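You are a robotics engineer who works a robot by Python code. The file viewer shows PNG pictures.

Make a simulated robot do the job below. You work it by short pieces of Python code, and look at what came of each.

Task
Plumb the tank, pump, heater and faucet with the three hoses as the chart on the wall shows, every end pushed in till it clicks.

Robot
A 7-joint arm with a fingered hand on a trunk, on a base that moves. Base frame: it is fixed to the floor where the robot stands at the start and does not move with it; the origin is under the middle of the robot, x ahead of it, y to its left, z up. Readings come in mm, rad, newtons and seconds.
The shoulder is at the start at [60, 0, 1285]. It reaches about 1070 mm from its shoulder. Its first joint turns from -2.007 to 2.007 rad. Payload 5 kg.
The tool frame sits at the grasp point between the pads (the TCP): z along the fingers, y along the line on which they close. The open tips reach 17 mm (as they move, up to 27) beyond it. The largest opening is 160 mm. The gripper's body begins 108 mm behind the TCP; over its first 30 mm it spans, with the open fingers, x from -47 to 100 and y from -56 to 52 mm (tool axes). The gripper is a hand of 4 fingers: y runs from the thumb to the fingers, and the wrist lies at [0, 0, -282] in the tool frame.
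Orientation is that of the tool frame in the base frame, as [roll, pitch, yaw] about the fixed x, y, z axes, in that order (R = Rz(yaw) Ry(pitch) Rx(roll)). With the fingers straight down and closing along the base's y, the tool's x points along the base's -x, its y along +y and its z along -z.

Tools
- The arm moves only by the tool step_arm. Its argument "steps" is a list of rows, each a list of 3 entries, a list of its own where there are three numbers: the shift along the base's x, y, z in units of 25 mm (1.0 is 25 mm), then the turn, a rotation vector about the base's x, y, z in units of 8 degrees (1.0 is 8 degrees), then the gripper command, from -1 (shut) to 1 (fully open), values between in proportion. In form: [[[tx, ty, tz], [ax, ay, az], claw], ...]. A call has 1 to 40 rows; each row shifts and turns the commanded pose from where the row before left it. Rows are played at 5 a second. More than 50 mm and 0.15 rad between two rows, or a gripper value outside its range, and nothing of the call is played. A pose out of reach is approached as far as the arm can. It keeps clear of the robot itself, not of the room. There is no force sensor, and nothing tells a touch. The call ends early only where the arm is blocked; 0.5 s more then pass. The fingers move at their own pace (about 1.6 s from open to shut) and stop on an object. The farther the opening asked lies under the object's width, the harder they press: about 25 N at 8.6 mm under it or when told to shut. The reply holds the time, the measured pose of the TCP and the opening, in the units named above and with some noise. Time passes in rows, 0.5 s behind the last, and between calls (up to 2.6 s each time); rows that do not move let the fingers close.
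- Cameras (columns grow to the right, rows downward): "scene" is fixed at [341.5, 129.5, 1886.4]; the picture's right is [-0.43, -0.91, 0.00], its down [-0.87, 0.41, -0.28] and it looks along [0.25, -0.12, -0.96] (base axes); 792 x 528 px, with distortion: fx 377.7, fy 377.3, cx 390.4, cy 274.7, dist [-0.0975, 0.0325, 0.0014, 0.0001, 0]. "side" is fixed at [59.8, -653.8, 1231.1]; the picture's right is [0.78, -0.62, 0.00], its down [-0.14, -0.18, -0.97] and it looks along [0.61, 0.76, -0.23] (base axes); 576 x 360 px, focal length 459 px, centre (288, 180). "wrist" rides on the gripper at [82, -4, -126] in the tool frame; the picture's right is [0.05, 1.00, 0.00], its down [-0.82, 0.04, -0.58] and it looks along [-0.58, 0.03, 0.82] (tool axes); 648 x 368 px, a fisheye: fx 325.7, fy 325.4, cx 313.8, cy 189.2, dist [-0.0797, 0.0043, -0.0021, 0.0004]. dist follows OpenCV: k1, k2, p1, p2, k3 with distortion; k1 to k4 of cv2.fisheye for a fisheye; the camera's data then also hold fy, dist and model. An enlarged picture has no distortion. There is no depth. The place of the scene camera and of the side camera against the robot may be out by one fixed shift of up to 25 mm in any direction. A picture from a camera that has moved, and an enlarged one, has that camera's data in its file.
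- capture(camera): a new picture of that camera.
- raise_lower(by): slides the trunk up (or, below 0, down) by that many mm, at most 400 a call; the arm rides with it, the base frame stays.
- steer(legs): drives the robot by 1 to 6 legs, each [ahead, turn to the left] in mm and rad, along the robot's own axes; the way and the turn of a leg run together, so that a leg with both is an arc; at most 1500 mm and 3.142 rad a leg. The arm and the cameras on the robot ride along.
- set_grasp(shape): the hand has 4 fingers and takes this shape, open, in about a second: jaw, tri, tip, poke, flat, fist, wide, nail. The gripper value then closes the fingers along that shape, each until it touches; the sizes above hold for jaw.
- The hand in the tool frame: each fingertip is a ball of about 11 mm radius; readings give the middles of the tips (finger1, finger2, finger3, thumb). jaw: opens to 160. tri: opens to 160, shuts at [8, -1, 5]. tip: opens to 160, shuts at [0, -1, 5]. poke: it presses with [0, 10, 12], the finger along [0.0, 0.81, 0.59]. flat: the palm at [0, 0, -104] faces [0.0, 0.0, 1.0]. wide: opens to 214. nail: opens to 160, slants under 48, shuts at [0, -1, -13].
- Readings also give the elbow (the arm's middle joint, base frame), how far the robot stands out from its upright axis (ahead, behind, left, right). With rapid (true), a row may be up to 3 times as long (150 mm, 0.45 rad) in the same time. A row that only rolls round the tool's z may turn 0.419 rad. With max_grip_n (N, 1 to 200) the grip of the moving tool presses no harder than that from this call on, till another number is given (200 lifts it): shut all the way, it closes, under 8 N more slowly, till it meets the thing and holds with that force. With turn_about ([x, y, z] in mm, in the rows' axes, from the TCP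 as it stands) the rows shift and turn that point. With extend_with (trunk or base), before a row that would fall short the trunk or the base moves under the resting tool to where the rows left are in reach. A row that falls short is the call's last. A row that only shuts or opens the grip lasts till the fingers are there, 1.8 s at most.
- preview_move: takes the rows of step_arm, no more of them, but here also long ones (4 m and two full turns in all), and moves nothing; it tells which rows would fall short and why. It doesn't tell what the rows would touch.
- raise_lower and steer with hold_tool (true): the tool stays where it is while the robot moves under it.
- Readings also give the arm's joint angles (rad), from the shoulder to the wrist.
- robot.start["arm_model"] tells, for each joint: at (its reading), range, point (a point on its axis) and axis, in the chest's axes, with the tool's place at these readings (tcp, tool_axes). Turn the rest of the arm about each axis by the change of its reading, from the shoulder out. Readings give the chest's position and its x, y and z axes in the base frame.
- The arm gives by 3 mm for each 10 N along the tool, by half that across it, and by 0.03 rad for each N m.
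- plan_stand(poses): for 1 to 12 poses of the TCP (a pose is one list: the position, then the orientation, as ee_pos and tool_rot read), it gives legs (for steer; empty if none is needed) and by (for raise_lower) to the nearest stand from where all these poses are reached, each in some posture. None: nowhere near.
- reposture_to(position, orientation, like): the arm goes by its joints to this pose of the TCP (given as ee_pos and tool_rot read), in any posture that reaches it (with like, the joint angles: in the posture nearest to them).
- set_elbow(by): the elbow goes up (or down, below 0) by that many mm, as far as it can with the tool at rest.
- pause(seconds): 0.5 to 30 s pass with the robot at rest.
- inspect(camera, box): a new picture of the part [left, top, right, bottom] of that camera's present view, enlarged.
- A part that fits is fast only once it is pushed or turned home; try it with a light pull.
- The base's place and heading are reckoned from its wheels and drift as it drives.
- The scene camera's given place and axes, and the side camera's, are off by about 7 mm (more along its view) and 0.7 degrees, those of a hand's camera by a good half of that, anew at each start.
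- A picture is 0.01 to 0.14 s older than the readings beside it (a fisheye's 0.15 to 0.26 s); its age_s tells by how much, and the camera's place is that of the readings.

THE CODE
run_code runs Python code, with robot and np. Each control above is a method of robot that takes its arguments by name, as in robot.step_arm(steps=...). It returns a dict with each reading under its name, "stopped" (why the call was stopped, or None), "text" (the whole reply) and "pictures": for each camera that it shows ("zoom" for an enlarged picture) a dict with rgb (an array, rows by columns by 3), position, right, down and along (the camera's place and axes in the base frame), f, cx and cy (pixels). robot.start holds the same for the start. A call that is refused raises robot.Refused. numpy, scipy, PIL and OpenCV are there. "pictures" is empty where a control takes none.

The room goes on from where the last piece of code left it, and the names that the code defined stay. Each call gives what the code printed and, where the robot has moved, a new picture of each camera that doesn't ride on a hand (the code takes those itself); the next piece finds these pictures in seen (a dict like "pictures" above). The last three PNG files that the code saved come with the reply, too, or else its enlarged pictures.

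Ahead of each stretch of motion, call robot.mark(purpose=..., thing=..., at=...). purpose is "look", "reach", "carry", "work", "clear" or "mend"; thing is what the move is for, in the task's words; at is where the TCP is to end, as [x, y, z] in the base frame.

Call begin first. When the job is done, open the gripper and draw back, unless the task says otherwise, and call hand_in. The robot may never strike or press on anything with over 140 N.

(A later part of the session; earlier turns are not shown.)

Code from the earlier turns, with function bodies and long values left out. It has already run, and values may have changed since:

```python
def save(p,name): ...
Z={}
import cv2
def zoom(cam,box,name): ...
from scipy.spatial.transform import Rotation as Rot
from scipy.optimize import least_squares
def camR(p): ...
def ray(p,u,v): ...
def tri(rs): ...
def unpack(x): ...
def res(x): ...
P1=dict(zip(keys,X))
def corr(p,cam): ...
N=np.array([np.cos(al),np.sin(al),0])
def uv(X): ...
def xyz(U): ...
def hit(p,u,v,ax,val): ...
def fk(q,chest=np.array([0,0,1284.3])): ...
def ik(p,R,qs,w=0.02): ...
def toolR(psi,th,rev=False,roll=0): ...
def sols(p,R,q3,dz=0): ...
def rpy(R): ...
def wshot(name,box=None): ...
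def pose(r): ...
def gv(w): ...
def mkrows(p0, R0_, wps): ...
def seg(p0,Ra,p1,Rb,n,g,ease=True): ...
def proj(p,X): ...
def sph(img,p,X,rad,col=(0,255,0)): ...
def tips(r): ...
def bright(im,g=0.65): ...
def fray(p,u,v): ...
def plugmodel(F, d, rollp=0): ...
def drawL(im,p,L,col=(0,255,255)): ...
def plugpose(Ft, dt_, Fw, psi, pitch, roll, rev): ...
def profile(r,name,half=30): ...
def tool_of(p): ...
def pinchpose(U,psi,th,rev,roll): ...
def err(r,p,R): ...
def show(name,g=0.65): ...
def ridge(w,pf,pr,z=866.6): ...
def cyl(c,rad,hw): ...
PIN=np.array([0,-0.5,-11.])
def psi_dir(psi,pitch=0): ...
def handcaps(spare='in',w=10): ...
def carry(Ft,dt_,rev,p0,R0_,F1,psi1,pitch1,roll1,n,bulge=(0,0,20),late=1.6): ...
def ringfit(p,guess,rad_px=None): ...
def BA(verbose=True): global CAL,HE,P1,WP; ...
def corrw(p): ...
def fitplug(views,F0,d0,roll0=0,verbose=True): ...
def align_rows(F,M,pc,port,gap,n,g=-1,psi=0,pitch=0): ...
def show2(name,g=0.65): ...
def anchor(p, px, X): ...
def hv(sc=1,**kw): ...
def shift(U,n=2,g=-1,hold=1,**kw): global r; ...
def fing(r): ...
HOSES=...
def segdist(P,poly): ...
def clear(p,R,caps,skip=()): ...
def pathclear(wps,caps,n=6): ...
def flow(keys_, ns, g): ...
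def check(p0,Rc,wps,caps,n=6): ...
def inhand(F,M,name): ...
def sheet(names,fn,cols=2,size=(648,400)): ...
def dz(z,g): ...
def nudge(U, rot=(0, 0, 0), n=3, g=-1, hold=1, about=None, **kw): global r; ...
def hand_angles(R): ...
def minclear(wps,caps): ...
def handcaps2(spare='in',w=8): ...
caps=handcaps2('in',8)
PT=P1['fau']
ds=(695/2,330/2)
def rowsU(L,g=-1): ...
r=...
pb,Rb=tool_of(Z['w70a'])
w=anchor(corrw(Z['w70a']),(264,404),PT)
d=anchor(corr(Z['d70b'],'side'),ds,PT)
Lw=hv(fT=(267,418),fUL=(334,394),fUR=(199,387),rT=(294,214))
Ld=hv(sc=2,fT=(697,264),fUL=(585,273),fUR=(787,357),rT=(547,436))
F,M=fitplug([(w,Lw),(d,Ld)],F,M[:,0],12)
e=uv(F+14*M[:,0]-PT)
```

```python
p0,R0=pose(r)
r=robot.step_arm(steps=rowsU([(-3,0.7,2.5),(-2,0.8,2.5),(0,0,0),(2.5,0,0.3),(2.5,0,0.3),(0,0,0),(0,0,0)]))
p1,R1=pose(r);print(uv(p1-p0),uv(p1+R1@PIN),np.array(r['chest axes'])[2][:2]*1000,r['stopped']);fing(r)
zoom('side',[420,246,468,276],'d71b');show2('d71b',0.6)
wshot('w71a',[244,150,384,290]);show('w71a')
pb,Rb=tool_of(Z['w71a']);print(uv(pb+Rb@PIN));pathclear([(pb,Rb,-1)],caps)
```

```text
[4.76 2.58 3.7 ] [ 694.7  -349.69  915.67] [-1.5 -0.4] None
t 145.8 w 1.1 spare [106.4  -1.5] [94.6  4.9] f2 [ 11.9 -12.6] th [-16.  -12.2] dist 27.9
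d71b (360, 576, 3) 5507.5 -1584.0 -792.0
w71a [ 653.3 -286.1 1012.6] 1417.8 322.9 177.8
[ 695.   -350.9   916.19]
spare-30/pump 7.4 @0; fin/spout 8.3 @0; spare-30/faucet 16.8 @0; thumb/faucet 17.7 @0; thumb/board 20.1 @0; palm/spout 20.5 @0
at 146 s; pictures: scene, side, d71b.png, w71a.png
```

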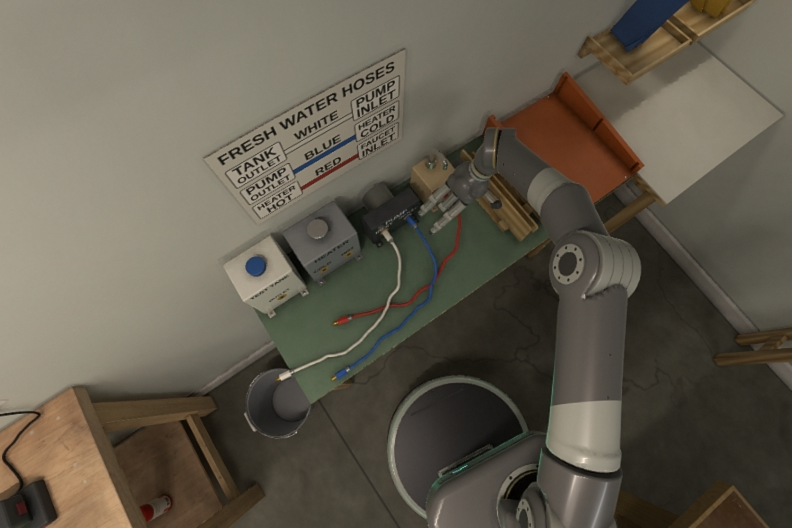

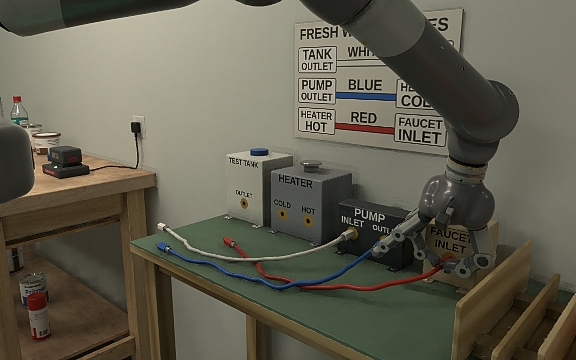

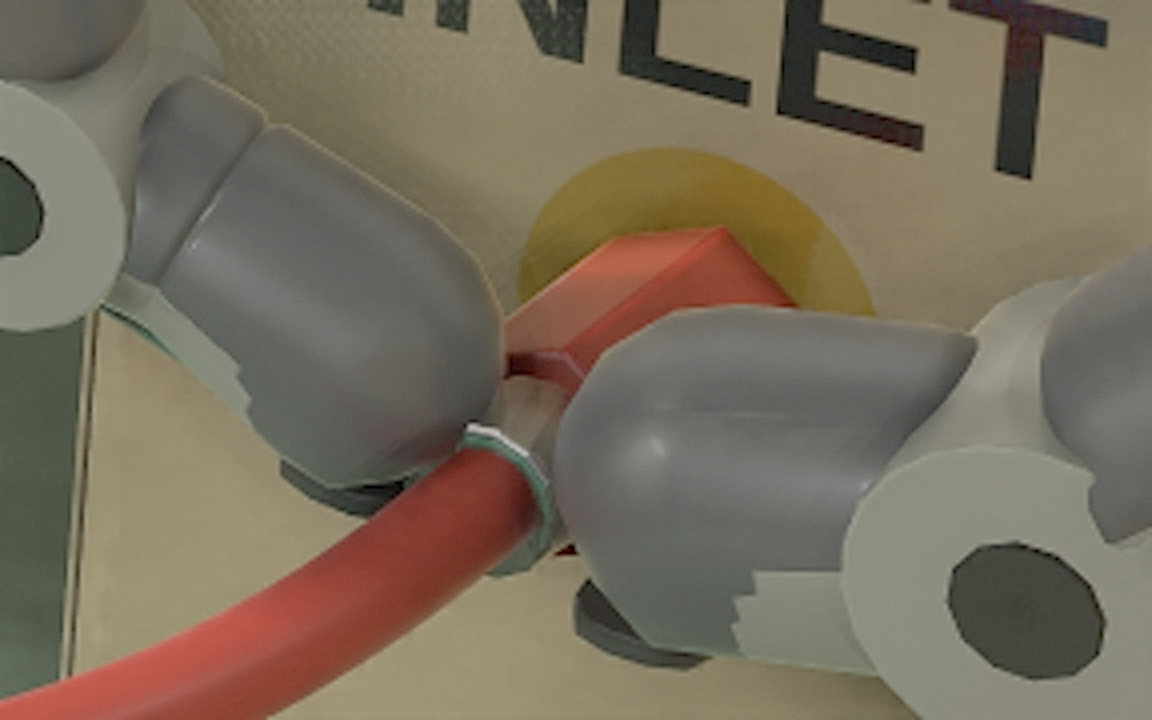

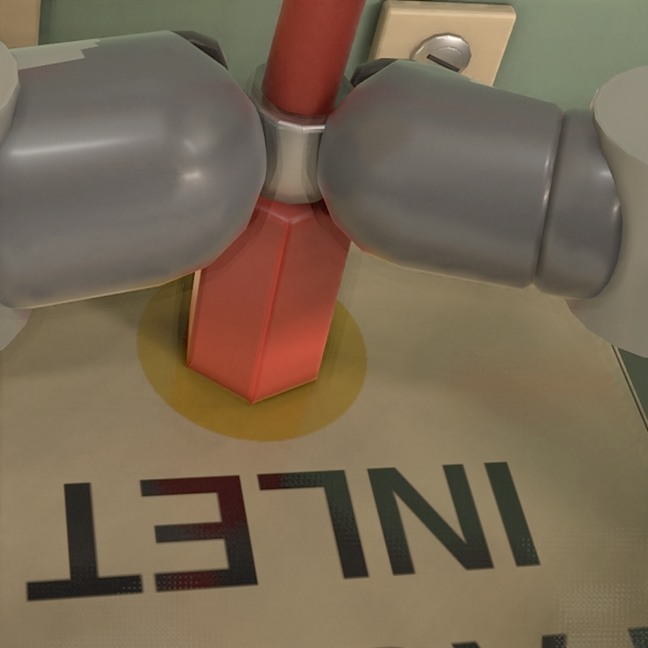

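```python
w=anchor(corrw(Z['w71a']),(254,349.5),PT);d=anchor(corr(Z['d71b'],'side'),ds,PT)
Lw=hv(fT=(253,403),fUL=(317,379),fUR=(187,365),rT=(289,221))
Ld=hv(sc=2,fT=(724,226),fUL=(612,238),rT=(560,351))
F,M=fitplug([(w,Lw),(d,Ld)],PT,N,12);print('gap',uv(F-PT))
if uv(F-PT)[0]>-0.8:
    nudge([-14.5,0,-0.5],n=4,hold=2)
    zoom('side',[420,246,468,276],'d72b');show2('d72b',0.6)
    wshot('w72a',[244,150,384,290]);show('w72a')
```

```text
anchor shift [-0.7  -1.18 -1.29]
anchor shift [ 0.05 -0.    0.1 ]
F [ 731.13 -348.73  907.32] tip [ 745.12 -348.39  907.44] psi 1.4 pitch 0.5 roll 10.4 res [-0.4  0.1  0.1  0.  -0.4  0.1 -0.1  0.3 -0.1  0.1 -0.5 -0.1 -0.2  0.2]
gap [-1.72 -0.53  0.28]
at 146 s; pictures: none, as the robot has not moved
```

```python
for pxy in[(724,226),(612,238)]:
    X=hit(d,pxy[0]/2,pxy[1]/2,0,uv(PT)[0])-uv(PT);print(X,np.linalg.norm(X))
wshot('w71c',[264,195,334,265]);show('w71c',0.55)
zoom('scene',[435,185,470,210],'s71');show('s71')
```

```text
[ 0.   -1.56  8.74] 8.876235362500156
[0.   6.86 5.45] 8.764644726822004
w71c [ 653.3 -286.1 1012.6] 2417.3 438.3 11.2
s71 (524, 792, 3) 5301.4 -483.0 1355.9
at 146 s; pictures: w71c.png, s71.png
```

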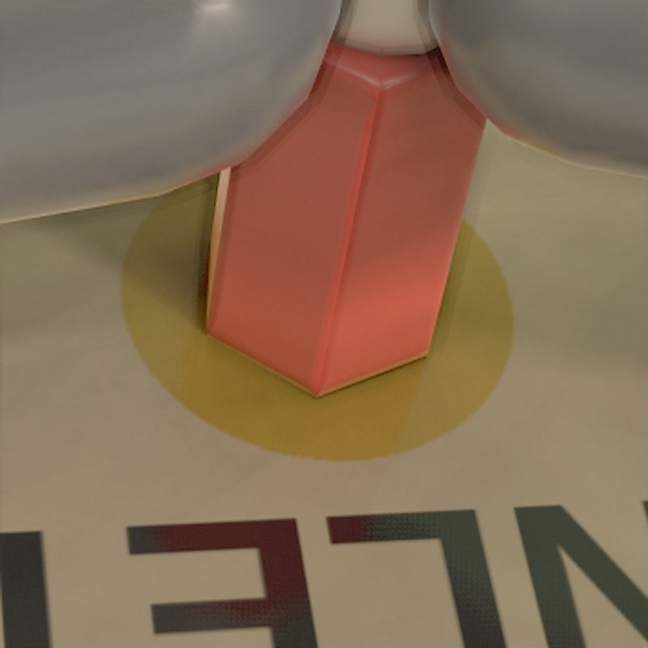

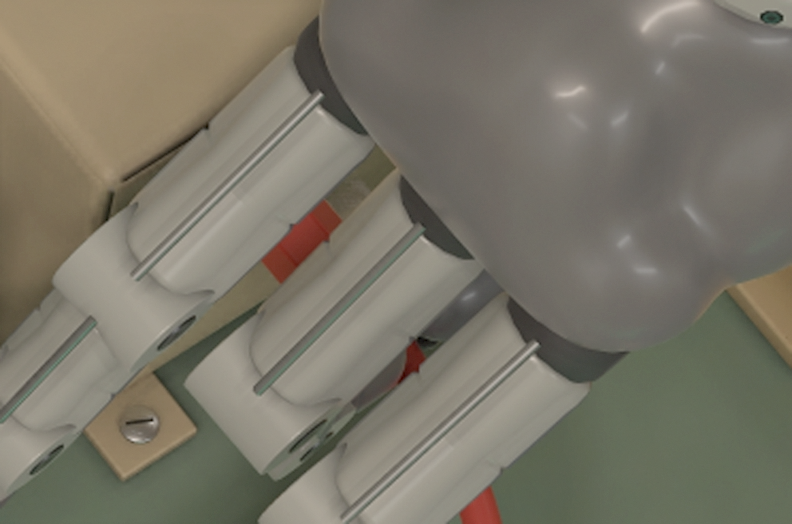

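```python
def ringgap(name,PT,verts,cam=None,rad_guess=None,dbg=True):
    p=Z[name];w=corrw(p) if cam is None else corr(p,cam)
    hsv=cv2.cvtColor(p['rgb'],cv2.COLOR_RGB2HSV).astype(float);S=cv2.GaussianBlur(hsv[...,1],(0,0),1.0);H=hsv[...,0]
    c=uv(PT).copy();pts=None
    for it in range(3):
        pts=[]
        for a in np.deg2rad(np.arange(0,360,4)):
            rr=np.arange(11.5,18.5,0.05);P=np.array([proj(w,xyz(c+np.array([0,q*np.cos(a),q*np.sin(a)]))) for q in rr])
            if P.min()<1 or P[:,0].max()>S.shape[1]-2 or P[:,1].max()>S.shape[0]-2: continue
            s=cv2.remap(S.astype(np.float32),P[None,:,0].astype(np.float32),P[None,:,1].astype(np.float32),cv2.INTER_LINEAR)[0]
            h=cv2.remap(H.astype(np.float32),P[None,:,0].astype(np.float32),P[None,:,1].astype(np.float32),cv2.INTER_NEAREST)[0]
            g=s[:-8]-s[8:];i=np.argmax(g)
            if g[i]>35 and 14<h[max(i-6,0)]<32 and s[max(i-6,0)]>140: pts.append(c[1:]+rr[i+4]*np.array([np.cos(a),np.sin(a)]))
        pts=np.array(pts)
        sol=least_squares(lambda x:np.linalg.norm(pts-x[:2],axis=1)-x[2],np.r_[c[1:],15],loss='cauchy',f_scale=0.15);c[1:]=sol.x[:2]
    print(name,'ring n',len(pts),'centre off',np.round(c-uv(PT),2),'r %.2f'%sol.x[2],'rms %.2f'%np.median(abs(sol.fun)))
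    out=[]
    for g in np.arange(-1,4.01,0.5):
        Q=np.array([(hit(w,*v,0,c[0]-g)-c)[1:] for v in verts]);rad=np.linalg.norm(Q,axis=1);out.append((g,rad))
    print('; '.join('%.1f:%s'%(g,np.round(rad,1)) for g,rad in out[:8]))
    return proj(w,xyz(c))
ringgap('w71c',PT,[(207,333),(317,396),(428,354)])
ringgap('w59a',P1['pout'],[(188,382),(254,415),(320,391)])
ringgap('w58a',P1['pout'],[(199,389),(268,419),(332,395)])
```

```text
w71c ring n 67 centre off [0.   0.96 1.17] r 14.11 rms 0.04
-1.0:[8.5 8.1 8.7]; -0.5:[8.7 8.4 8.8]; 0.0:[8.9 8.8 8.9]; 0.5:[9.2 9.2 9. ]; 1.0:[9.4 9.6 9.1]; 1.5:[ 9.7 10.   9.3]; 2.0:[10.  10.4  9.4]; 2.5:[10.2 10.8  9.6]
w59a ring n 68 centre off [0.   2.08 0.13] r 14.37 rms 0.03
-1.0:[8.9 7.5 8.5]; -0.5:[9.1 7.9 8.6]; 0.0:[9.3 8.4 8.6]; 0.5:[9.5 8.8 8.7]; 1.0:[9.8 9.2 8.9]; 1.5:[10.1  9.7  9. ]; 2.0:[10.4 10.1  9.2]; 2.5:[10.7 10.5  9.4]
w58a ring n 68 centre off [ 0.    0.99 -1.19] r 14.29 rms 0.06
-1.0:[8.8 6.9 8.3]; -0.5:[9.  7.3 8.3]; 0.0:[9.2 7.8 8.4]; 0.5:[9.5 8.2 8.4]; 1.0:[9.7 8.6 8.5]; 1.5:[10.   9.1  8.7]; 2.0:[10.3  9.5  8.8]; 2.5:[10.6  9.9  9. ]
at 146 s; pictures: none, as the robot has not moved
```

```python
nudge([-14.5,0,-0.5],n=4,hold=2)
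zoom('side',[420,246,468,276],'d72b');show2('d72b',0.6)
wshot('w72c',[264,195,334,265]);show('w72c',0.55)
zoom('scene',[250,200,480,420],'s72');show('s72')
```

```text
t 147.2 pinch moved [-0.43 -0.25  0.89] at [ 694.28 -349.94  916.56] tilt [ 0.9 -0.2] width 0.0 None
d72b (360, 576, 3) 5507.5 -1584.0 -792.0
w72c [ 650.9 -286.4 1012.8] 2417.3 438.3 11.2
s72 (524, 792, 3) 878.2 457.4 177.0
at 147 s; pictures: scene, side, d72b.png, w72c.png, s72.png
```

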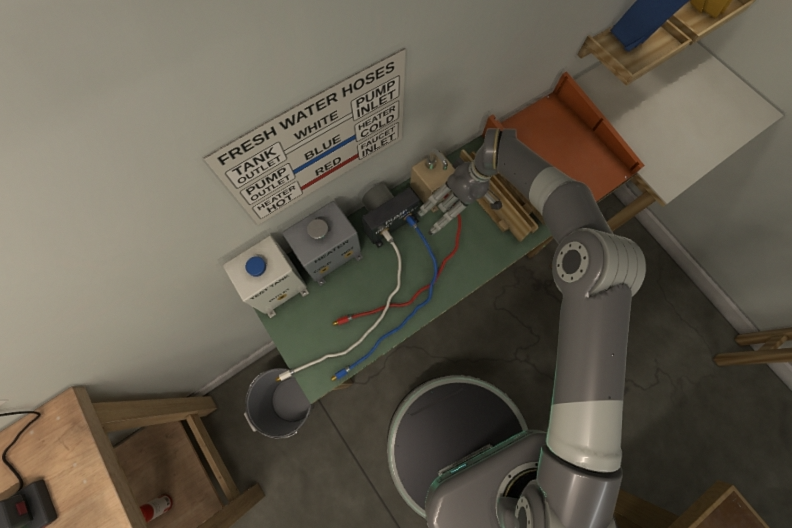

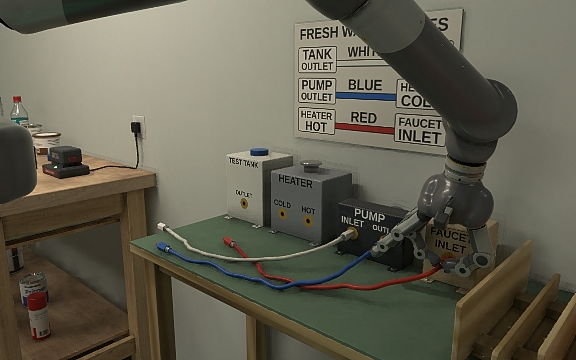

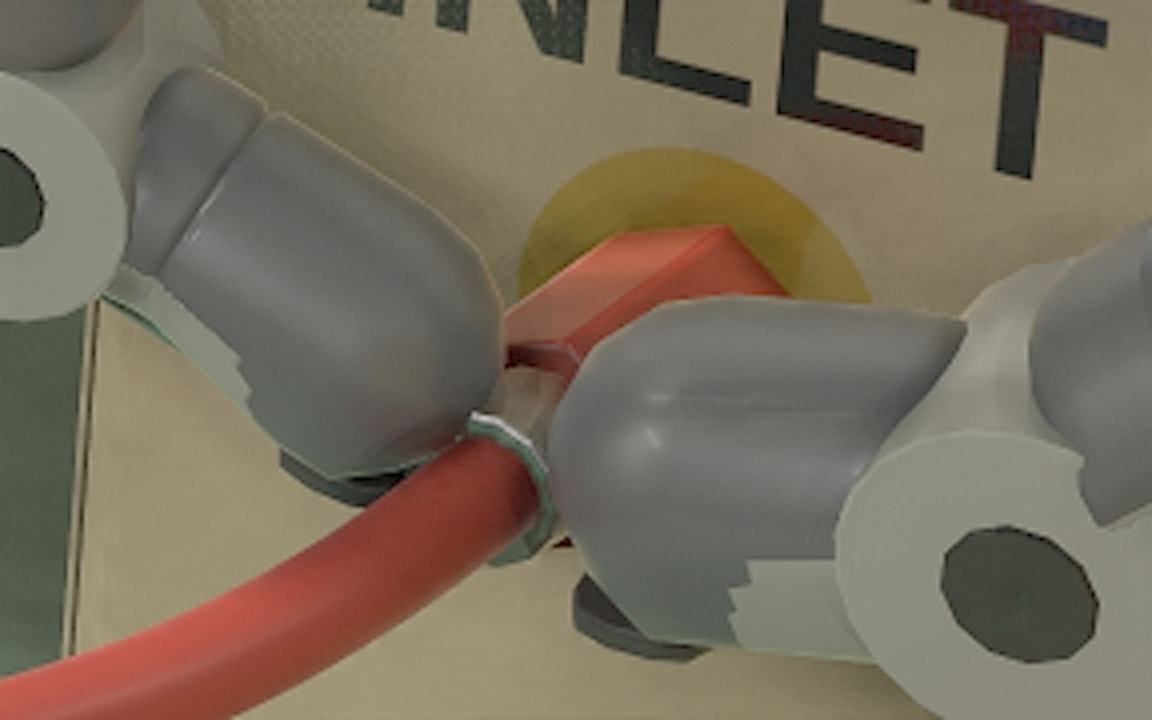

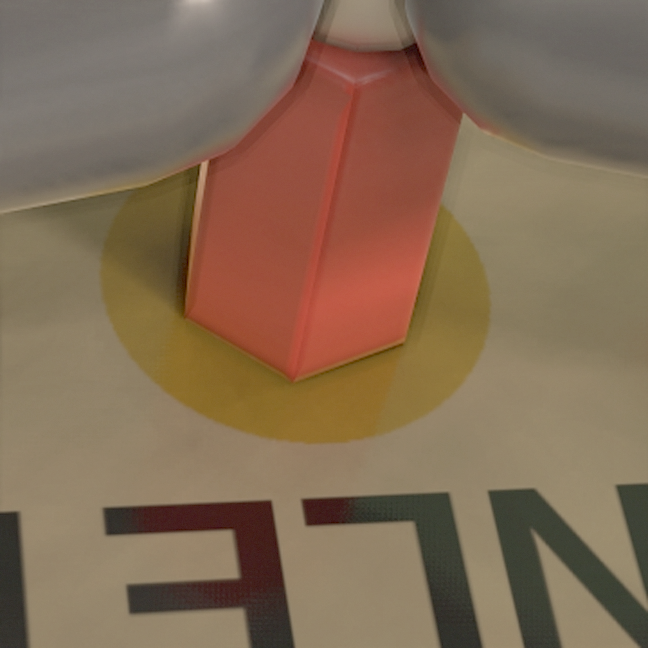

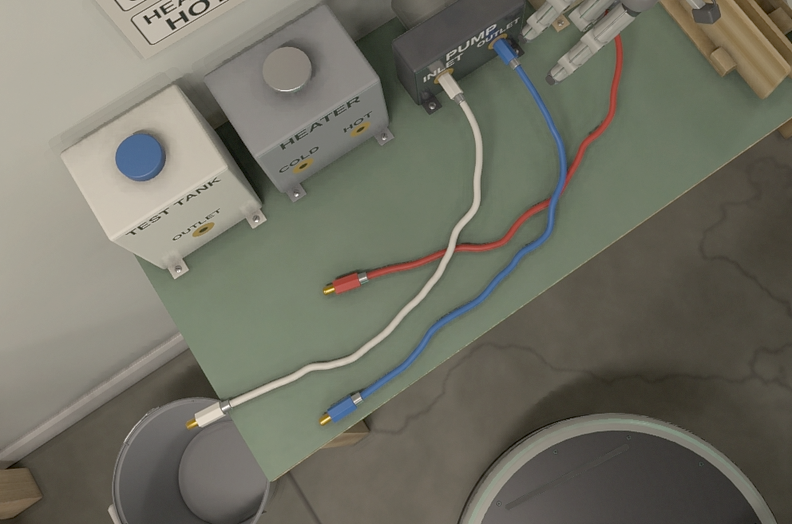

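```python
s=corr(Z['s72'],'scene')
def tr(L): return np.array([hit(s,x,y,2,z) for x,y,z in L])
HOSES['white']=tr([(443,78,907),(461,99,906),(476,130,898),(478,175,885),(475,205,876),(455,240,869),(440,280,862),(400,320,861),(355,356,861),(310,369,861),(228,405,865),(192,424,866)])
HOSES['blue']=tr([(500,46,907),(516,64,906),(545,110,893),(563,160,878),(553,210,868),(545,240,863),(520,257,861),(485,293,861),(440,323,861),(410,363,861),(360,398,865),(323,421,866)])
HOSES['red']=np.vstack([[[733,-348,907],[693,-348,906]],tr([(618,70,895),(607,120,878),(585,148,868),(565,185,862),(525,215,861),(500,245,861),(450,251,861),(366,277,865)])])
for k,v in HOSES.items():print(k,np.round(v).astype(int).tolist())
print(tr([(333,286,870),(359,280,870),(324,291,867)]))
print(r['joint angles'],[j['range'] for j in robot.start['arm_model']['joints']] if 'joints' in robot.start['arm_model'] else robot.start['arm_model'].keys())
zoom('side',[212,228,260,258],'drL');show2('drL')
```

```text
white [[731, -136, 907], [697, -139, 906], [656, -132, 898], [611, -104, 885], [585, -82, 876], [564, -38, 869], [536, 3, 862], [523, 68, 861], [518, 134, 861], [535, 186, 861], [554, 284, 865], [559, 328, 866]]
blue [[726, -217, 907], [696, -220, 906], [631, -217, 893], [570, -201, 878], [528, -157, 868], [504, -128, 863], [504, -91, 861], [493, -32, 861], [494, 32, 861], [475, 86, 861], [475, 155, 865], [477, 203, 866]]
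red [[733, -348, 907], [693, -348, 906], [621, -321, 895], [581, -276, 878], [569, -235, 868], [546, -189, 862], [543, -127, 861], [530, -80, 861], [558, -27, 861], [588, 74, 865]]
[[600.23 111.63 870.  ]
 [588.79  82.47 870.  ]
 [601.93 123.68 867.  ]]
[0.618, 1.241, 0.391, 1.016, -0.435, 1.072, -2.538] dict_keys(['at', 'range', 'point', 'axis', 'slides', 'tcp', 'tool_axes'])
drL (360, 576, 3) 5507.5 912.0 -576.0
at 147 s; pictures: drL.png
```

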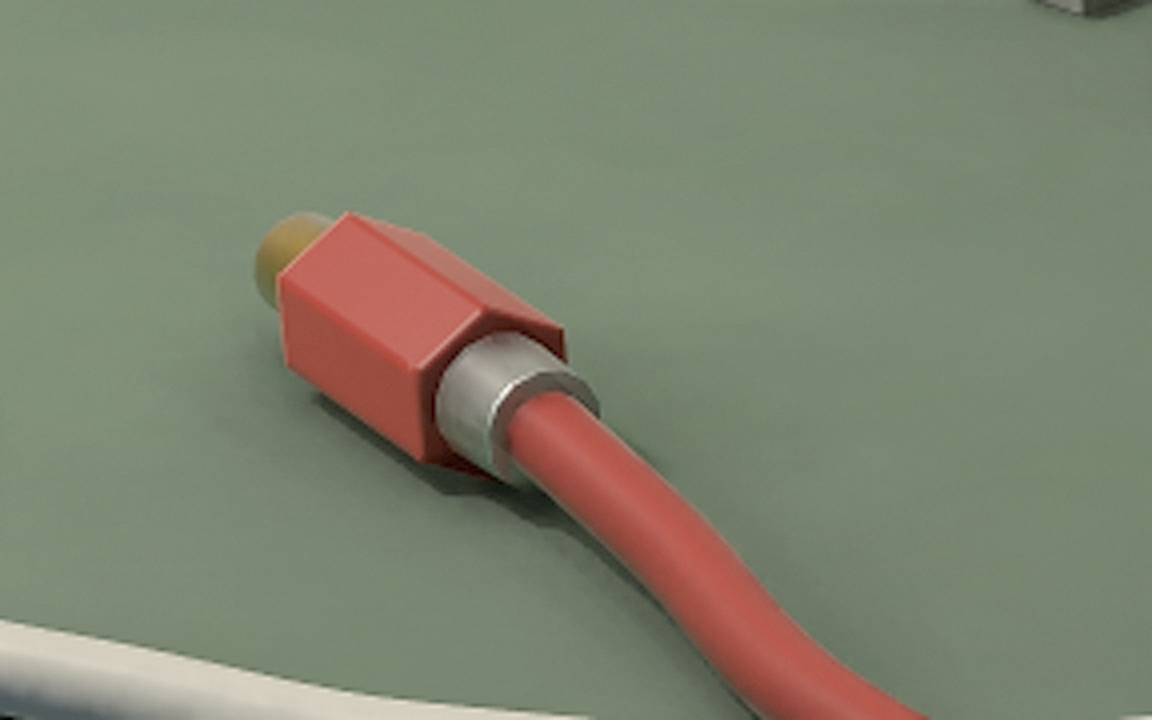

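```python
print(robot.start['arm_model']['range'])
d=corr(Z['drL'],'side');a_,b_=ridge(d,(349/2,212/2),(484/2,310/2))
dd=(a_-b_);dd/=np.linalg.norm(dd);psi=np.degrees(np.arctan2(dd[1],dd[0]));U=(a_+b_)/2-10*dd;print(U,psi)
p0,R0=pose(r)
k1=(p0+xyz((-22,0,30)),R0)
k2=pinchpose((630,-150,965),35,4,False,7)
k3=pinchpose((U[0],U[1],897),psi,0,False,3)
wps=flow([(p0,R0),k1,k2,k3],[3,8,10],gv(27))
rows=check(p0,R0,wps,handcaps2('out',27),7)
print(robot.preview_move(steps=rows)['text'])
```

```text
[[-1.95477, 1.95477], [-0.31416, 2.70526], [-2.56563, 2.56563], [0.03491, 2.56563], [-2.86234, 2.86234], [-2.86234, 2.86234], [-3.00197, 3.00197]]
front [596.9  107.74] rear [588.41  78.53] len 30.4 psi 73.8
[589.86  83.53 875.84] 73.78373803088574
thumb/board 11.9 @0; fin/spout 13.7 @0; thumb/red 15.9 @0; f2/red 16.8 @0; spare-30/pump 22.5 @0; thumb/faucet 24.4 @0; thumb/table 26.0 @20
21 rows, max turn 0.069, max shift 33.0
every row is in reach
fingertips at the last pose, as now bent (base frame): [[454.0, 159.0, 896.0], [555.0, 177.0, 900.0], [474.0, 217.0, 889.0], [582.0, 174.0, 900.0]]
at 147 s; pictures: scene, side
```

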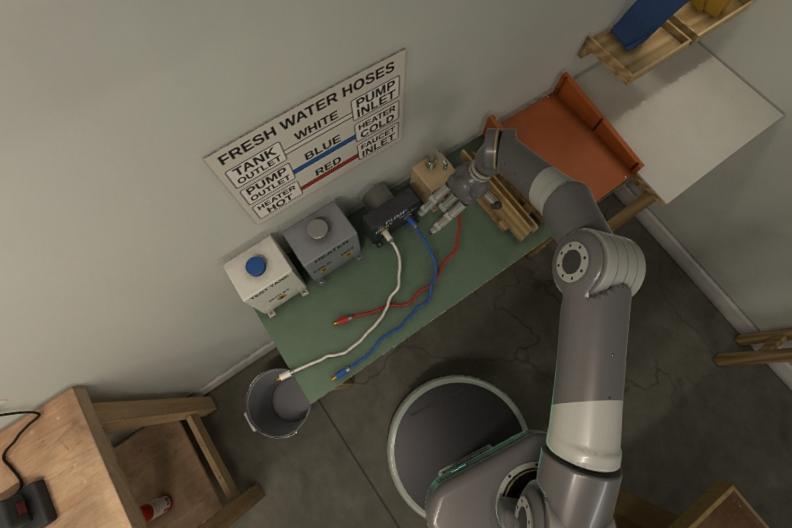

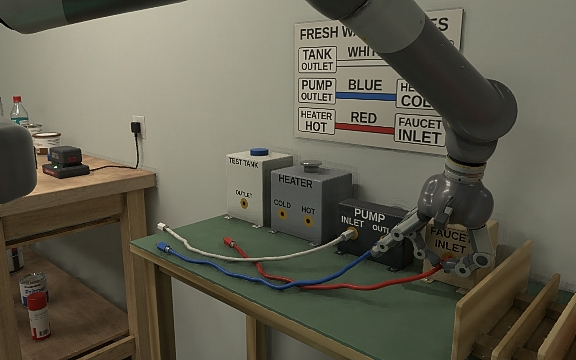

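```python
for nm,k in[('redL',pinchpose((590,83.5,871),74,0,False,3)),('hot',pinchpose((700,-17,915),7,4,False,0)),('whiteL',pinchpose((555,293,871),83,0,False,0)),('blueL',pinchpose((476,165,871),88,0,False,0)),('tank',pinchpose((700,200,915),0,8,False,0))]:
    for q3 in(-0.6,0,0.4,0.8,1.2):
        qa,o=sols(k[0],k[1],q3);print(nm,q3,np.round(qa,2),[np.round(x,2) for x in o])
```

```text
Traceback (most recent call last):
  File "code134", line 3, in <module>
    qa,o=sols(k[0],k[1],q3);print(nm,q3,np.round(qa,2),[np.round(x,2) for x in o])
         ~~~~^^^^^^^^^^^^^^
  File "code11", line 12, in sols
    s=least_squares(f,[0.4,1.0,1.8]);qa=np.r_[s.x[0],s.x[1],q3,s.x[2]]
  File "code11", line 11, in f
    def f(x): return fk(np.r_[x[0],x[1],q3,x[2],0,0,0],ch)[2][5]-W
                     ~~^^^^^^^^^^^^^^^^^^^^^^^^^^^^^^^^^^^
  File "code9", line 6, in fk
    pts.append(R@PT[i]+t+chest)
               ~^~~~~~
ValueError: matmul: Input operand 1 does not have enough dimensions (has 0, gufunc core with signature (n?,k),(k,m?)->(n?,m?) requires 1)
at 147 s; pictures: none, as the robot has not moved
```

```python
PT=np.array(robot.start['arm_model']['point'],float)
print(fk(np.array(r['joint angles']),np.array(r['chest position']))[0],r['ee_pos'])
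for nm,k in[('redL',pinchpose((590,83.5,871),74,0,False,3)),('hot',pinchpose((700,-17,915),7,4,False,0)),('whiteL',pinchpose((555,293,871),83,0,False,0)),('blueL',pinchpose((476,165,871),88,0,False,0)),('tank',pinchpose((700,200,915),0,8,False,0))]:
    for q3 in(-0.6,0,0.4,0.8,1.2):
        qa,o=sols(k[0],k[1],q3);print(nm,q3,np.round(qa,2),[np.round(x,2) for x in o])
```

```text
[ 741.95 -232.75  908.39] [741.7, -233.7, 906.0]
redL -0.6 [-0.78  1.08 -0.6   1.72] [array([ 0.51,  0.59, -3.01]), array([-2.33, -0.59,  0.43])]
redL 0 [-0.32  0.96  0.    1.72] [array([-0.63,  0.54, -2.12]), array([ 2.79, -0.54,  1.3 ])]
redL 0.4 [-0.01  1.01  0.4   1.72] [array([-1.22,  0.76, -1.82]), array([ 2.31, -0.76,  1.72])]
redL 0.8 [0.28 1.19 0.8  1.72] [array([-1.7 ,  1.1 , -1.77]), array([ 2.03, -1.1 ,  1.97])]
redL 1.2 [0.5  1.53 1.2  1.72] [array([-2.24,  1.6 , -1.95]), array([ 1.86, -1.6 ,  2.14])]
hot -0.6 [-0.54  1.09 -0.6   1.48] [array([ 0.22,  0.95, -1.95]), array([-2.42, -0.95,  1.69])]
hot 0 [-0.14  0.98  0.    1.48] [array([-0.52,  0.91, -1.45]), array([ 3.1 , -0.91,  2.18])]
hot 0.4 [0.13 1.03 0.4  1.48] [array([-1.  ,  1.04, -1.21]), array([ 2.7 , -1.04,  2.49])]
hot 0.8 [0.37 1.18 0.8  1.48] [array([-1.48,  1.3 , -1.11]), array([ 2.39, -1.3 ,  2.76])]
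hot 1.2 [0.55 1.45 1.2  1.48] [array([-2.02,  1.69, -1.17]), array([ 2.15, -1.69,  2.99])]
whiteL -0.6 [-1.14  1.12 -0.6   1.61] [array([ 0.38,  0.65, -2.68]), array([-2.43, -0.65,  0.79])]
whiteL 0 [-0.71  1.    0.    1.61] [array([-0.66,  0.64, -1.92]), array([ 2.81, -0.64,  1.55])]
whiteL 0.4 [-0.41  1.05  0.4   1.61] [array([-1.22,  0.84, -1.67]), array([ 2.36, -0.84,  1.92])]
whiteL 0.8 [-0.14  1.22  0.8   1.61] [array([-1.7 ,  1.17, -1.62]), array([ 2.08, -1.17,  2.16])]
whiteL 1.2 [0.07 1.54 1.2  1.61] [array([-2.24,  1.63, -1.79]), array([ 1.88, -1.63,  2.33])]
blueL -0.6 [-1.09  0.98 -0.6   2.05] [array([0.92, 0.33, 2.98]), array([-2.06, -0.33,  0.  ])]
blueL 0 [-0.55  0.84  0.    2.05] [array([-1.08,  0.32, -1.54]), array([ 2.23, -0.33,  1.77])]
blueL 0.4 [-0.2   0.9   0.4   2.05] [array([-1.56,  0.63, -1.37]), array([ 1.9 , -0.63,  2.1 ])]
blueL 0.8 [0.15 1.1  0.8  2.05] [array([-1.92,  1.04, -1.46]), array([ 1.78, -1.04,  2.24])]
blueL 1.2 [0.44 1.55 1.2  2.05] [array([-2.44,  1.68, -1.81]), array([ 1.72, -1.68,  2.35])]
tank -0.6 [-0.87  1.12 -0.6   1.4 ] [array([ 0.23,  1.02, -1.51]), array([-2.36, -1.02,  2.18])]
tank 0 [-0.49  1.02  0.    1.4 ] [array([-0.48,  0.96, -1.03]), array([-3.11, -0.96,  2.62])]
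tank 0.4 [-0.23  1.07  0.4   1.4 ] [array([-0.95,  1.08, -0.8 ]), array([ 2.77, -1.08,  2.92])]
tank 0.8 [-0.    1.21  0.8   1.4 ] [array([-1.44,  1.31, -0.69]), array([ 2.44, -1.32, -3.09])]
tank 1.2 [0.17 1.47 1.2  1.4 ] [array([-1.97,  1.68, -0.74]), array([ 2.19, -1.68, -2.86])]
at 147 s; pictures: none, as the robot has not moved
```

```python
_AM=robot.start['arm_model'];_PT=np.array(_AM['point'],float);_AX=np.array(_AM['axis'],float);_q0=np.array(_AM['at'],float);_TA=np.array(_AM['tool_axes'],float).T
def fk(q,chest=np.array([0,0,1284.3])):
    R=np.eye(3);t=np.zeros(3);pts=[]
    for i in range(7):
        pts.append(R@_PT[i]+t+chest)
        Ri=Rot.from_rotvec(_AX[i]*(q[i]-_q0[i])).as_matrix()
        t=t+R@(_PT[i]-Ri@_PT[i]);R=R@Ri
    return R@np.array(_AM['tcp'])+t+chest,R@_TA,pts
print(np.abs(fk(np.array(r['joint angles']))[1]-pose(r)[1]).max())
for nm,k in[('redL',pinchpose((590,83.5,871),74,0,False,3)),('hot',pinchpose((700,-17,915),7,4,False,0)),('whiteL',pinchpose((555,293,871),83,0,False,0)),('blueL',pinchpose((476,165,871),88,0,False,0)),('tank',pinchpose((700,200,915),0,8,False,0))]:
    for q3 in(-0.6,0,0.4,0.8,1.2):
        qa,o=sols(k[0],k[1],q3);print(nm,q3,np.round(qa,2),[np.round(x,2) for x in o])
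```

```text
0.001695982250639938
redL -0.6 [-0.78  1.08 -0.6   1.72] [array([0.71, 0.83, 2.7 ]), array([-2.  , -0.83, -0.01])]
redL 0 [-0.32  0.96  0.    1.72] [array([-0.11,  0.6 , -2.89]), array([-2.94, -0.6 ,  0.55])]
redL 0.4 [-0.01  1.01  0.4   1.72] [array([-0.77,  0.68, -2.43]), array([ 2.72, -0.68,  1.06])]
redL 0.8 [0.28 1.19 0.8  1.72] [array([-1.37,  0.96, -2.2 ]), array([ 2.28, -0.96,  1.45])]
redL 1.2 [0.5  1.53 1.2  1.72] [array([-1.94,  1.43, -2.24]), array([ 2.02, -1.44,  1.72])]
hot -0.6 [-0.54  1.09 -0.6   1.48] [array([ 0.59,  0.88, -2.47]), array([-2.09, -0.88,  1.14])]
hot 0 [-0.14  0.98  0.    1.48] [array([-0.17,  0.71, -1.9 ]), array([-2.94, -0.71,  1.6 ])]
hot 0.4 [0.13 1.03 0.4  1.48] [array([-0.74,  0.78, -1.55]), array([ 2.8 , -0.78,  2.  ])]
hot 0.8 [0.37 1.18 0.8  1.48] [array([-1.3 ,  1.  , -1.35]), array([ 2.38, -1.  ,  2.33])]
hot 1.2 [0.55 1.45 1.2  1.48] [array([-1.84,  1.37, -1.35]), array([ 2.08, -1.37,  2.57])]
whiteL -0.6 [-1.14  1.12 -0.6   1.61] [array([0.68, 0.82, 2.98]), array([-2.03, -0.82,  0.27])]
whiteL 0 [-0.71  1.    0.    1.61] [array([-0.16,  0.62, -2.63]), array([-2.98, -0.62,  0.83])]
whiteL 0.4 [-0.41  1.05  0.4   1.61] [array([-0.81,  0.71, -2.21]), array([ 2.7 , -0.71,  1.3 ])]
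whiteL 0.8 [-0.14  1.22  0.8   1.61] [array([-1.39,  0.98, -2.  ]), array([ 2.27, -0.98,  1.66])]
whiteL 1.2 [0.07 1.54 1.2  1.61] [array([-1.95,  1.42, -2.05]), array([ 2.  , -1.42,  1.9 ])]
blueL -0.6 [-1.09  0.98 -0.6   2.05] [array([1.04, 0.61, 2.44]), array([-1.79, -0.61, -0.39])]
blueL 0 [-0.55  0.84  0.    2.05] [array([-0.07,  0.29, -2.78]), array([-3.07, -0.29,  0.51])]
blueL 0.4 [-0.2   0.9   0.4   2.05] [array([-1.05,  0.45, -2.02]), array([ 2.32, -0.45,  1.35])]
blueL 0.8 [0.15 1.1  0.8  2.05] [array([-1.6 ,  0.82, -1.86]), array([ 1.97, -0.82,  1.71])]
blueL 1.2 [0.44 1.55 1.2  2.05] [array([-2.15,  1.46, -2.06]), array([ 1.83, -1.46,  1.93])]
tank -0.6 [-0.87  1.12 -0.6   1.4 ] [array([ 0.56,  0.82, -1.93]), array([-2.15, -0.82,  1.64])]
tank 0 [-0.49  1.02  0.    1.4 ] [array([-0.26,  0.68, -1.35]), array([-3.05, -0.68,  2.15])]
tank 0.4 [-0.23  1.07  0.4   1.4 ] [array([-0.85,  0.78, -1.01]), array([ 2.7 , -0.78,  2.53])]
tank 0.8 [-0.    1.21  0.8   1.4 ] [array([-1.39,  1.01, -0.85]), array([ 2.29, -1.01,  2.83])]
tank 1.2 [0.17 1.47 1.2  1.4 ] [array([-1.92,  1.37, -0.88]), array([ 2.  , -1.37,  3.03])]
at 147 s; pictures: none, as the robot has not moved
```

```python
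robot.mark(purpose='clear',thing='red hose plug in faucet inlet',at=k1[0].tolist())
r=robot.step_arm(steps=[[[0,0,0],[0,0,0],gv(27)]]+rows[:2],max_grip_n=8);fing(r)
robot.mark(purpose='reach',thing='red hose, left plug',at=pinchpose((U[0],U[1],871),psi,0,False,3)[0].tolist())
r=robot.step_arm(steps=rows[2:]+[[[0,0,0],[0,0,0],gv(27)]]);err(r,*k3);fing(r);print(r['joint angles'])
wshot('w73');wshot('w73a',[234,124,394,244]);show('w73a')
zoom('side',[330,210,480,304],'d73');show2('d73')
```

```text
t 149.0 w 27.8 spare [125.7 -15. ] [124.3 -14.9] f2 [ 23.7 -12.4] th [-27.6 -14.2] dist 51.3
err [-2.75 -0.28  1.96] [-1.97  3.95 -3.78] chest tilt [-0.1 -0.3] width 27.8
t 153.3 w 27.8 spare [125.7 -15. ] [124.3 -14.9] f2 [ 23.7 -12.4] th [-27.6 -14.2] dist 51.3
[0.012, 0.953, 0.428, 1.747, -0.77, 0.726, -2.443]
w73 [ 565.9   92.7 1012.4] 325.7 313.8 189.2
w73a [ 565.9   92.7 1012.4] 1264.5 323.0 345.6
d73 (360, 576, 3) 1757.7 -160.1 -114.9
at 153 s; pictures: scene, side, w73.png, w73a.png, d73.png
```

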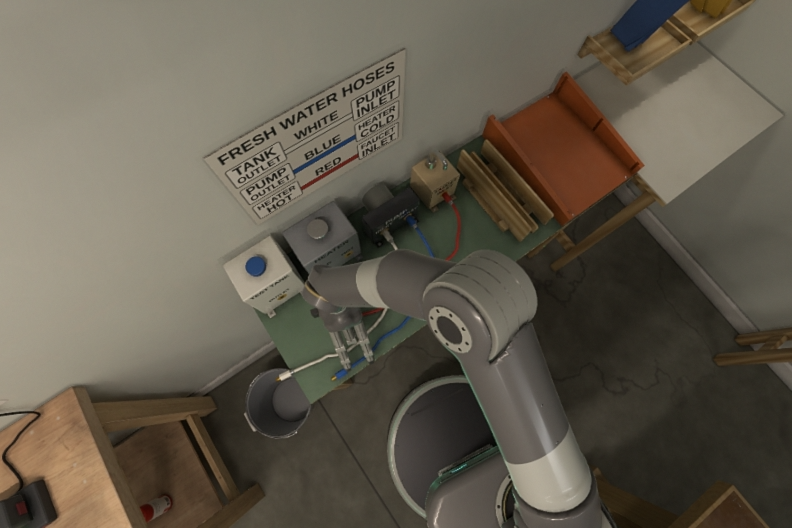

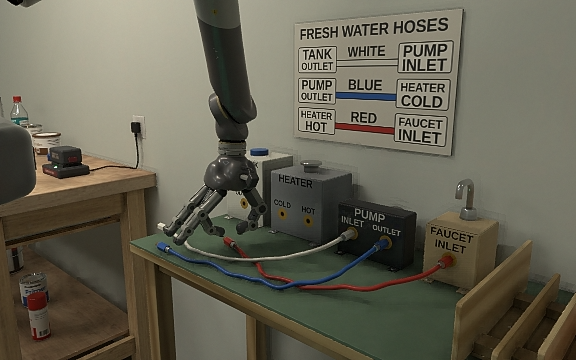

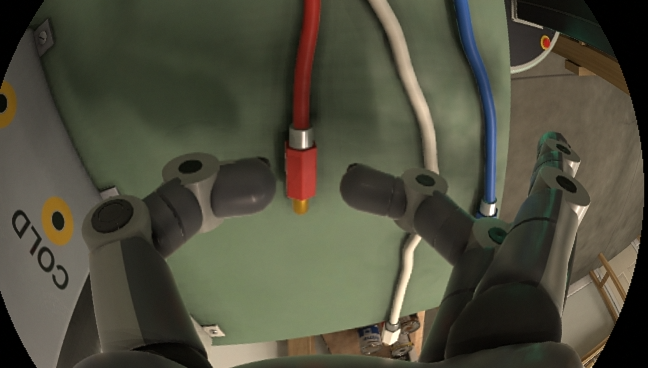

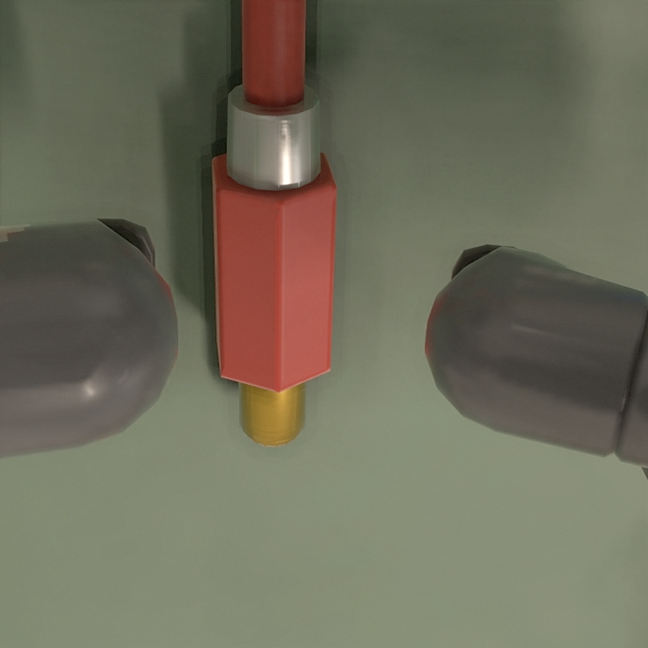

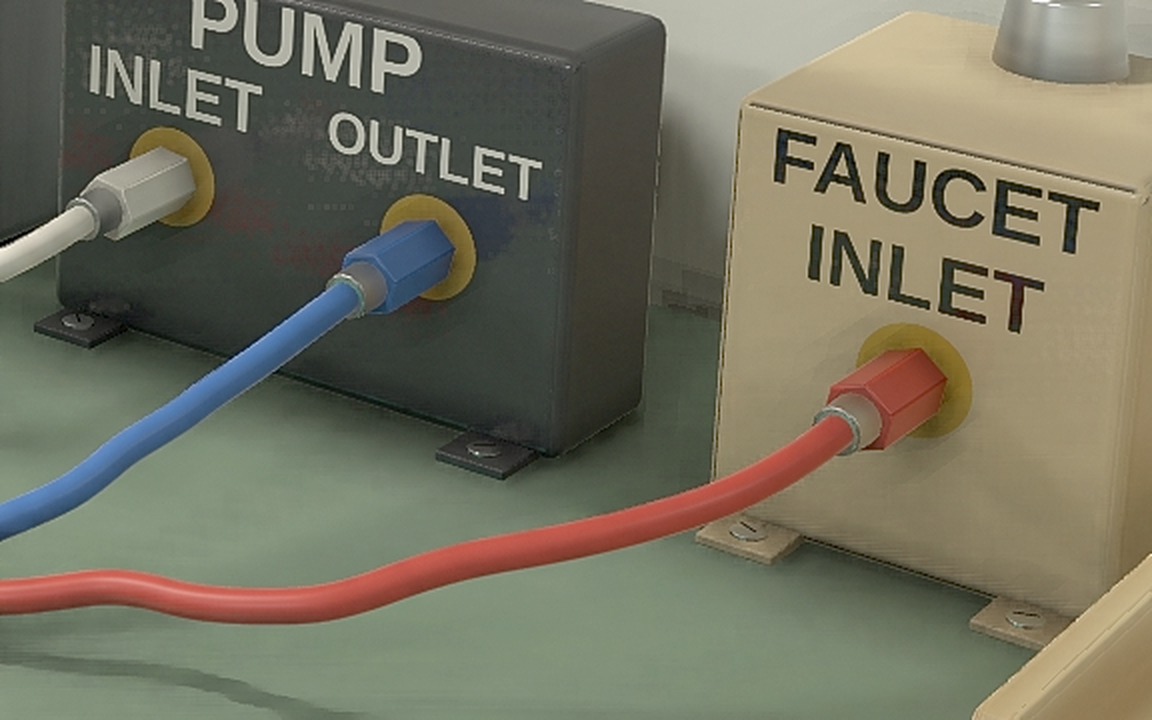

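```python
w=corrw(Z['w73a']);a_,b_=ridge(w,(278,391),(282,202))
dd=(a_-b_);dd/=np.linalg.norm(dd);psi=np.degrees(np.arctan2(dd[1],dd[0]));U=(a_+b_)/2-10*dd;print(U)
wshot('w73b',[420,100,560,260]);show('w73b')
zoom('side',[150,225,230,275],'d73b');show2('d73b')
```

```text
front [594.99 106.77] rear [587.03  78.35] len 29.5 psi 74.3
[588.31  82.93 875.84]
w73b [ 565.9   92.7 1012.4] 883.8 -301.8 362.1
d73b (360, 576, 3) 3304.5 993.6 -324.0
at 153 s; pictures: w73b.png, d73b.png
```

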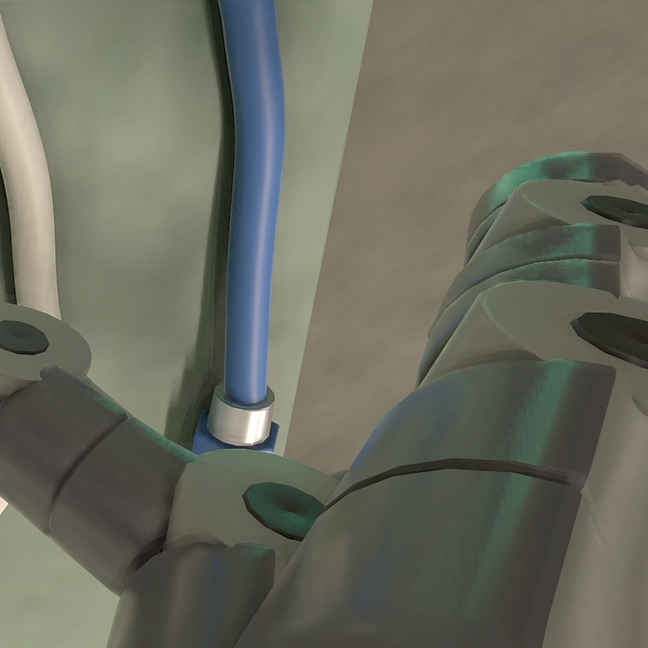

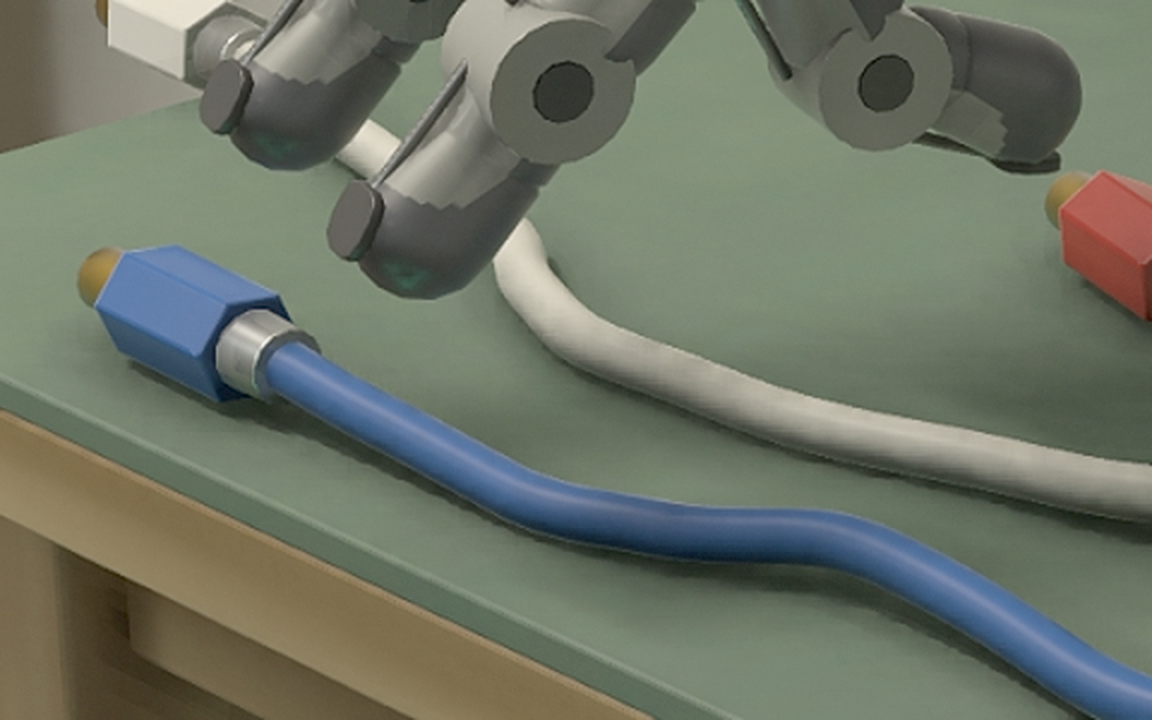

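```python
wb=corrw(Z['w73b']);Bl=np.array([hit(wb,*px,2,z) for px,z in[((246,0),861.5),((258,100),861.5),((250,250),863),((245,400),865.5)]]);print(Bl)
fer=np.array([Bl[-1],Bl[-1]+[0.5,10,0.5]]);hexb=np.array([fer[1],fer[1]+[1.5,30,0]])
for dpsi in(0,4,7):
    for roll in(2,3,4):
        p,R=pinchpose((U[0],U[1],869),psi+dpsi,0,False,roll);o=[]
        for x in(-30,30):
            X=uv(p+R@np.array([x,124.5,-14.5]))[None]
            o+=[segdist(X,Bl).min()-11.5-3.75,segdist(X,fer).min()-17.5,segdist(X,hexb).min()-20.5]
        print(dpsi,roll,np.round(o,1),np.round(uv(p+R@np.array([-30,124.5,-14.5]))))
```

```text
[[480.77  63.32 861.5 ]
 [476.33  82.39 861.5 ]
 [474.72 113.99 863.  ]
 [472.49 152.48 865.5 ]]
0 2 [-3.  -3.6 -0.1  6.7 49.4 56.2] [476. 145. 877.]
0 3 [-0.8 -1.8  1.2  8.2 49.8 56.5] [476. 145. 879.]
0 4 [ 1.3  0.2  2.7  9.7 50.3 56.9] [477. 145. 881.]
4 2 [-2.9  1.3  6.7  7.4 58.1 64.9] [472. 138. 877.]
4 3 [-0.7  2.7  7.7  8.9 58.5 65.2] [472. 137. 879.]
4 4 [ 1.4  4.2  8.8 10.4 58.9 65.6] [472. 137. 881.]
7 2 [-1.9  6.7 12.6  8.3 64.6 71.4] [469. 131. 877.]
7 3 [ 0.2  7.8 13.4  9.7 65.  71.7] [470. 131. 879.]
7 4 [ 2.2  9.  14.3 11.1 65.3 72.1] [470. 131. 881.]
at 153 s; pictures: none, as the robot has not moved
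```

```python
p0,R0=pose(r)
k=pinchpose((U[0],U[1],871.8),psi+3,0,False,3)
wps=seg(p0,R0,*k,4,gv(27))+[(k[0],k[1],gv(27))]
rows=check(p0,R0,wps,handcaps2('out',27))
r=robot.step_arm(steps=rows);err(r,*k);fing(r);print([np.round(uv(t),1) for t in tips(r)])
zoom('side',[170,215,266,275],'d74');show2('d74')
wshot('w74a',[234,124,394,244]);show('w74a')
```

```text
thumb/table 0.8 @3; spare-30/blue 1.2 @3; f2/table 5.2 @3; thumb/red 7.7 @3; spare+30/blue 9.6 @3; f2/red 11.7 @3
5 rows, max turn 0.020, max shift 8.2
err [-1.57  1.76 -1.14] [6.77 2.84 7.03] chest tilt [0.1 0.2] width 27.8
t 154.7 w 27.8 spare [125.7 -15. ] [124.3 -14.9] f2 [ 23.7 -12.4] th [-27.6 -14.2] dist 51.3
[array([457.4,  81.3, 881.6]), array([563.1,  89.2, 873.4]), array([471.6, 140.4, 881.8]), array([613.4,  78.7, 872.3])]
d74 (360, 576, 3) 2753.8 708.0 -210.0
w74a [572.4  91.3 983.5] 1264.5 323.0 345.6
at 155 s; pictures: scene, side, d74.png, w74a.png
```

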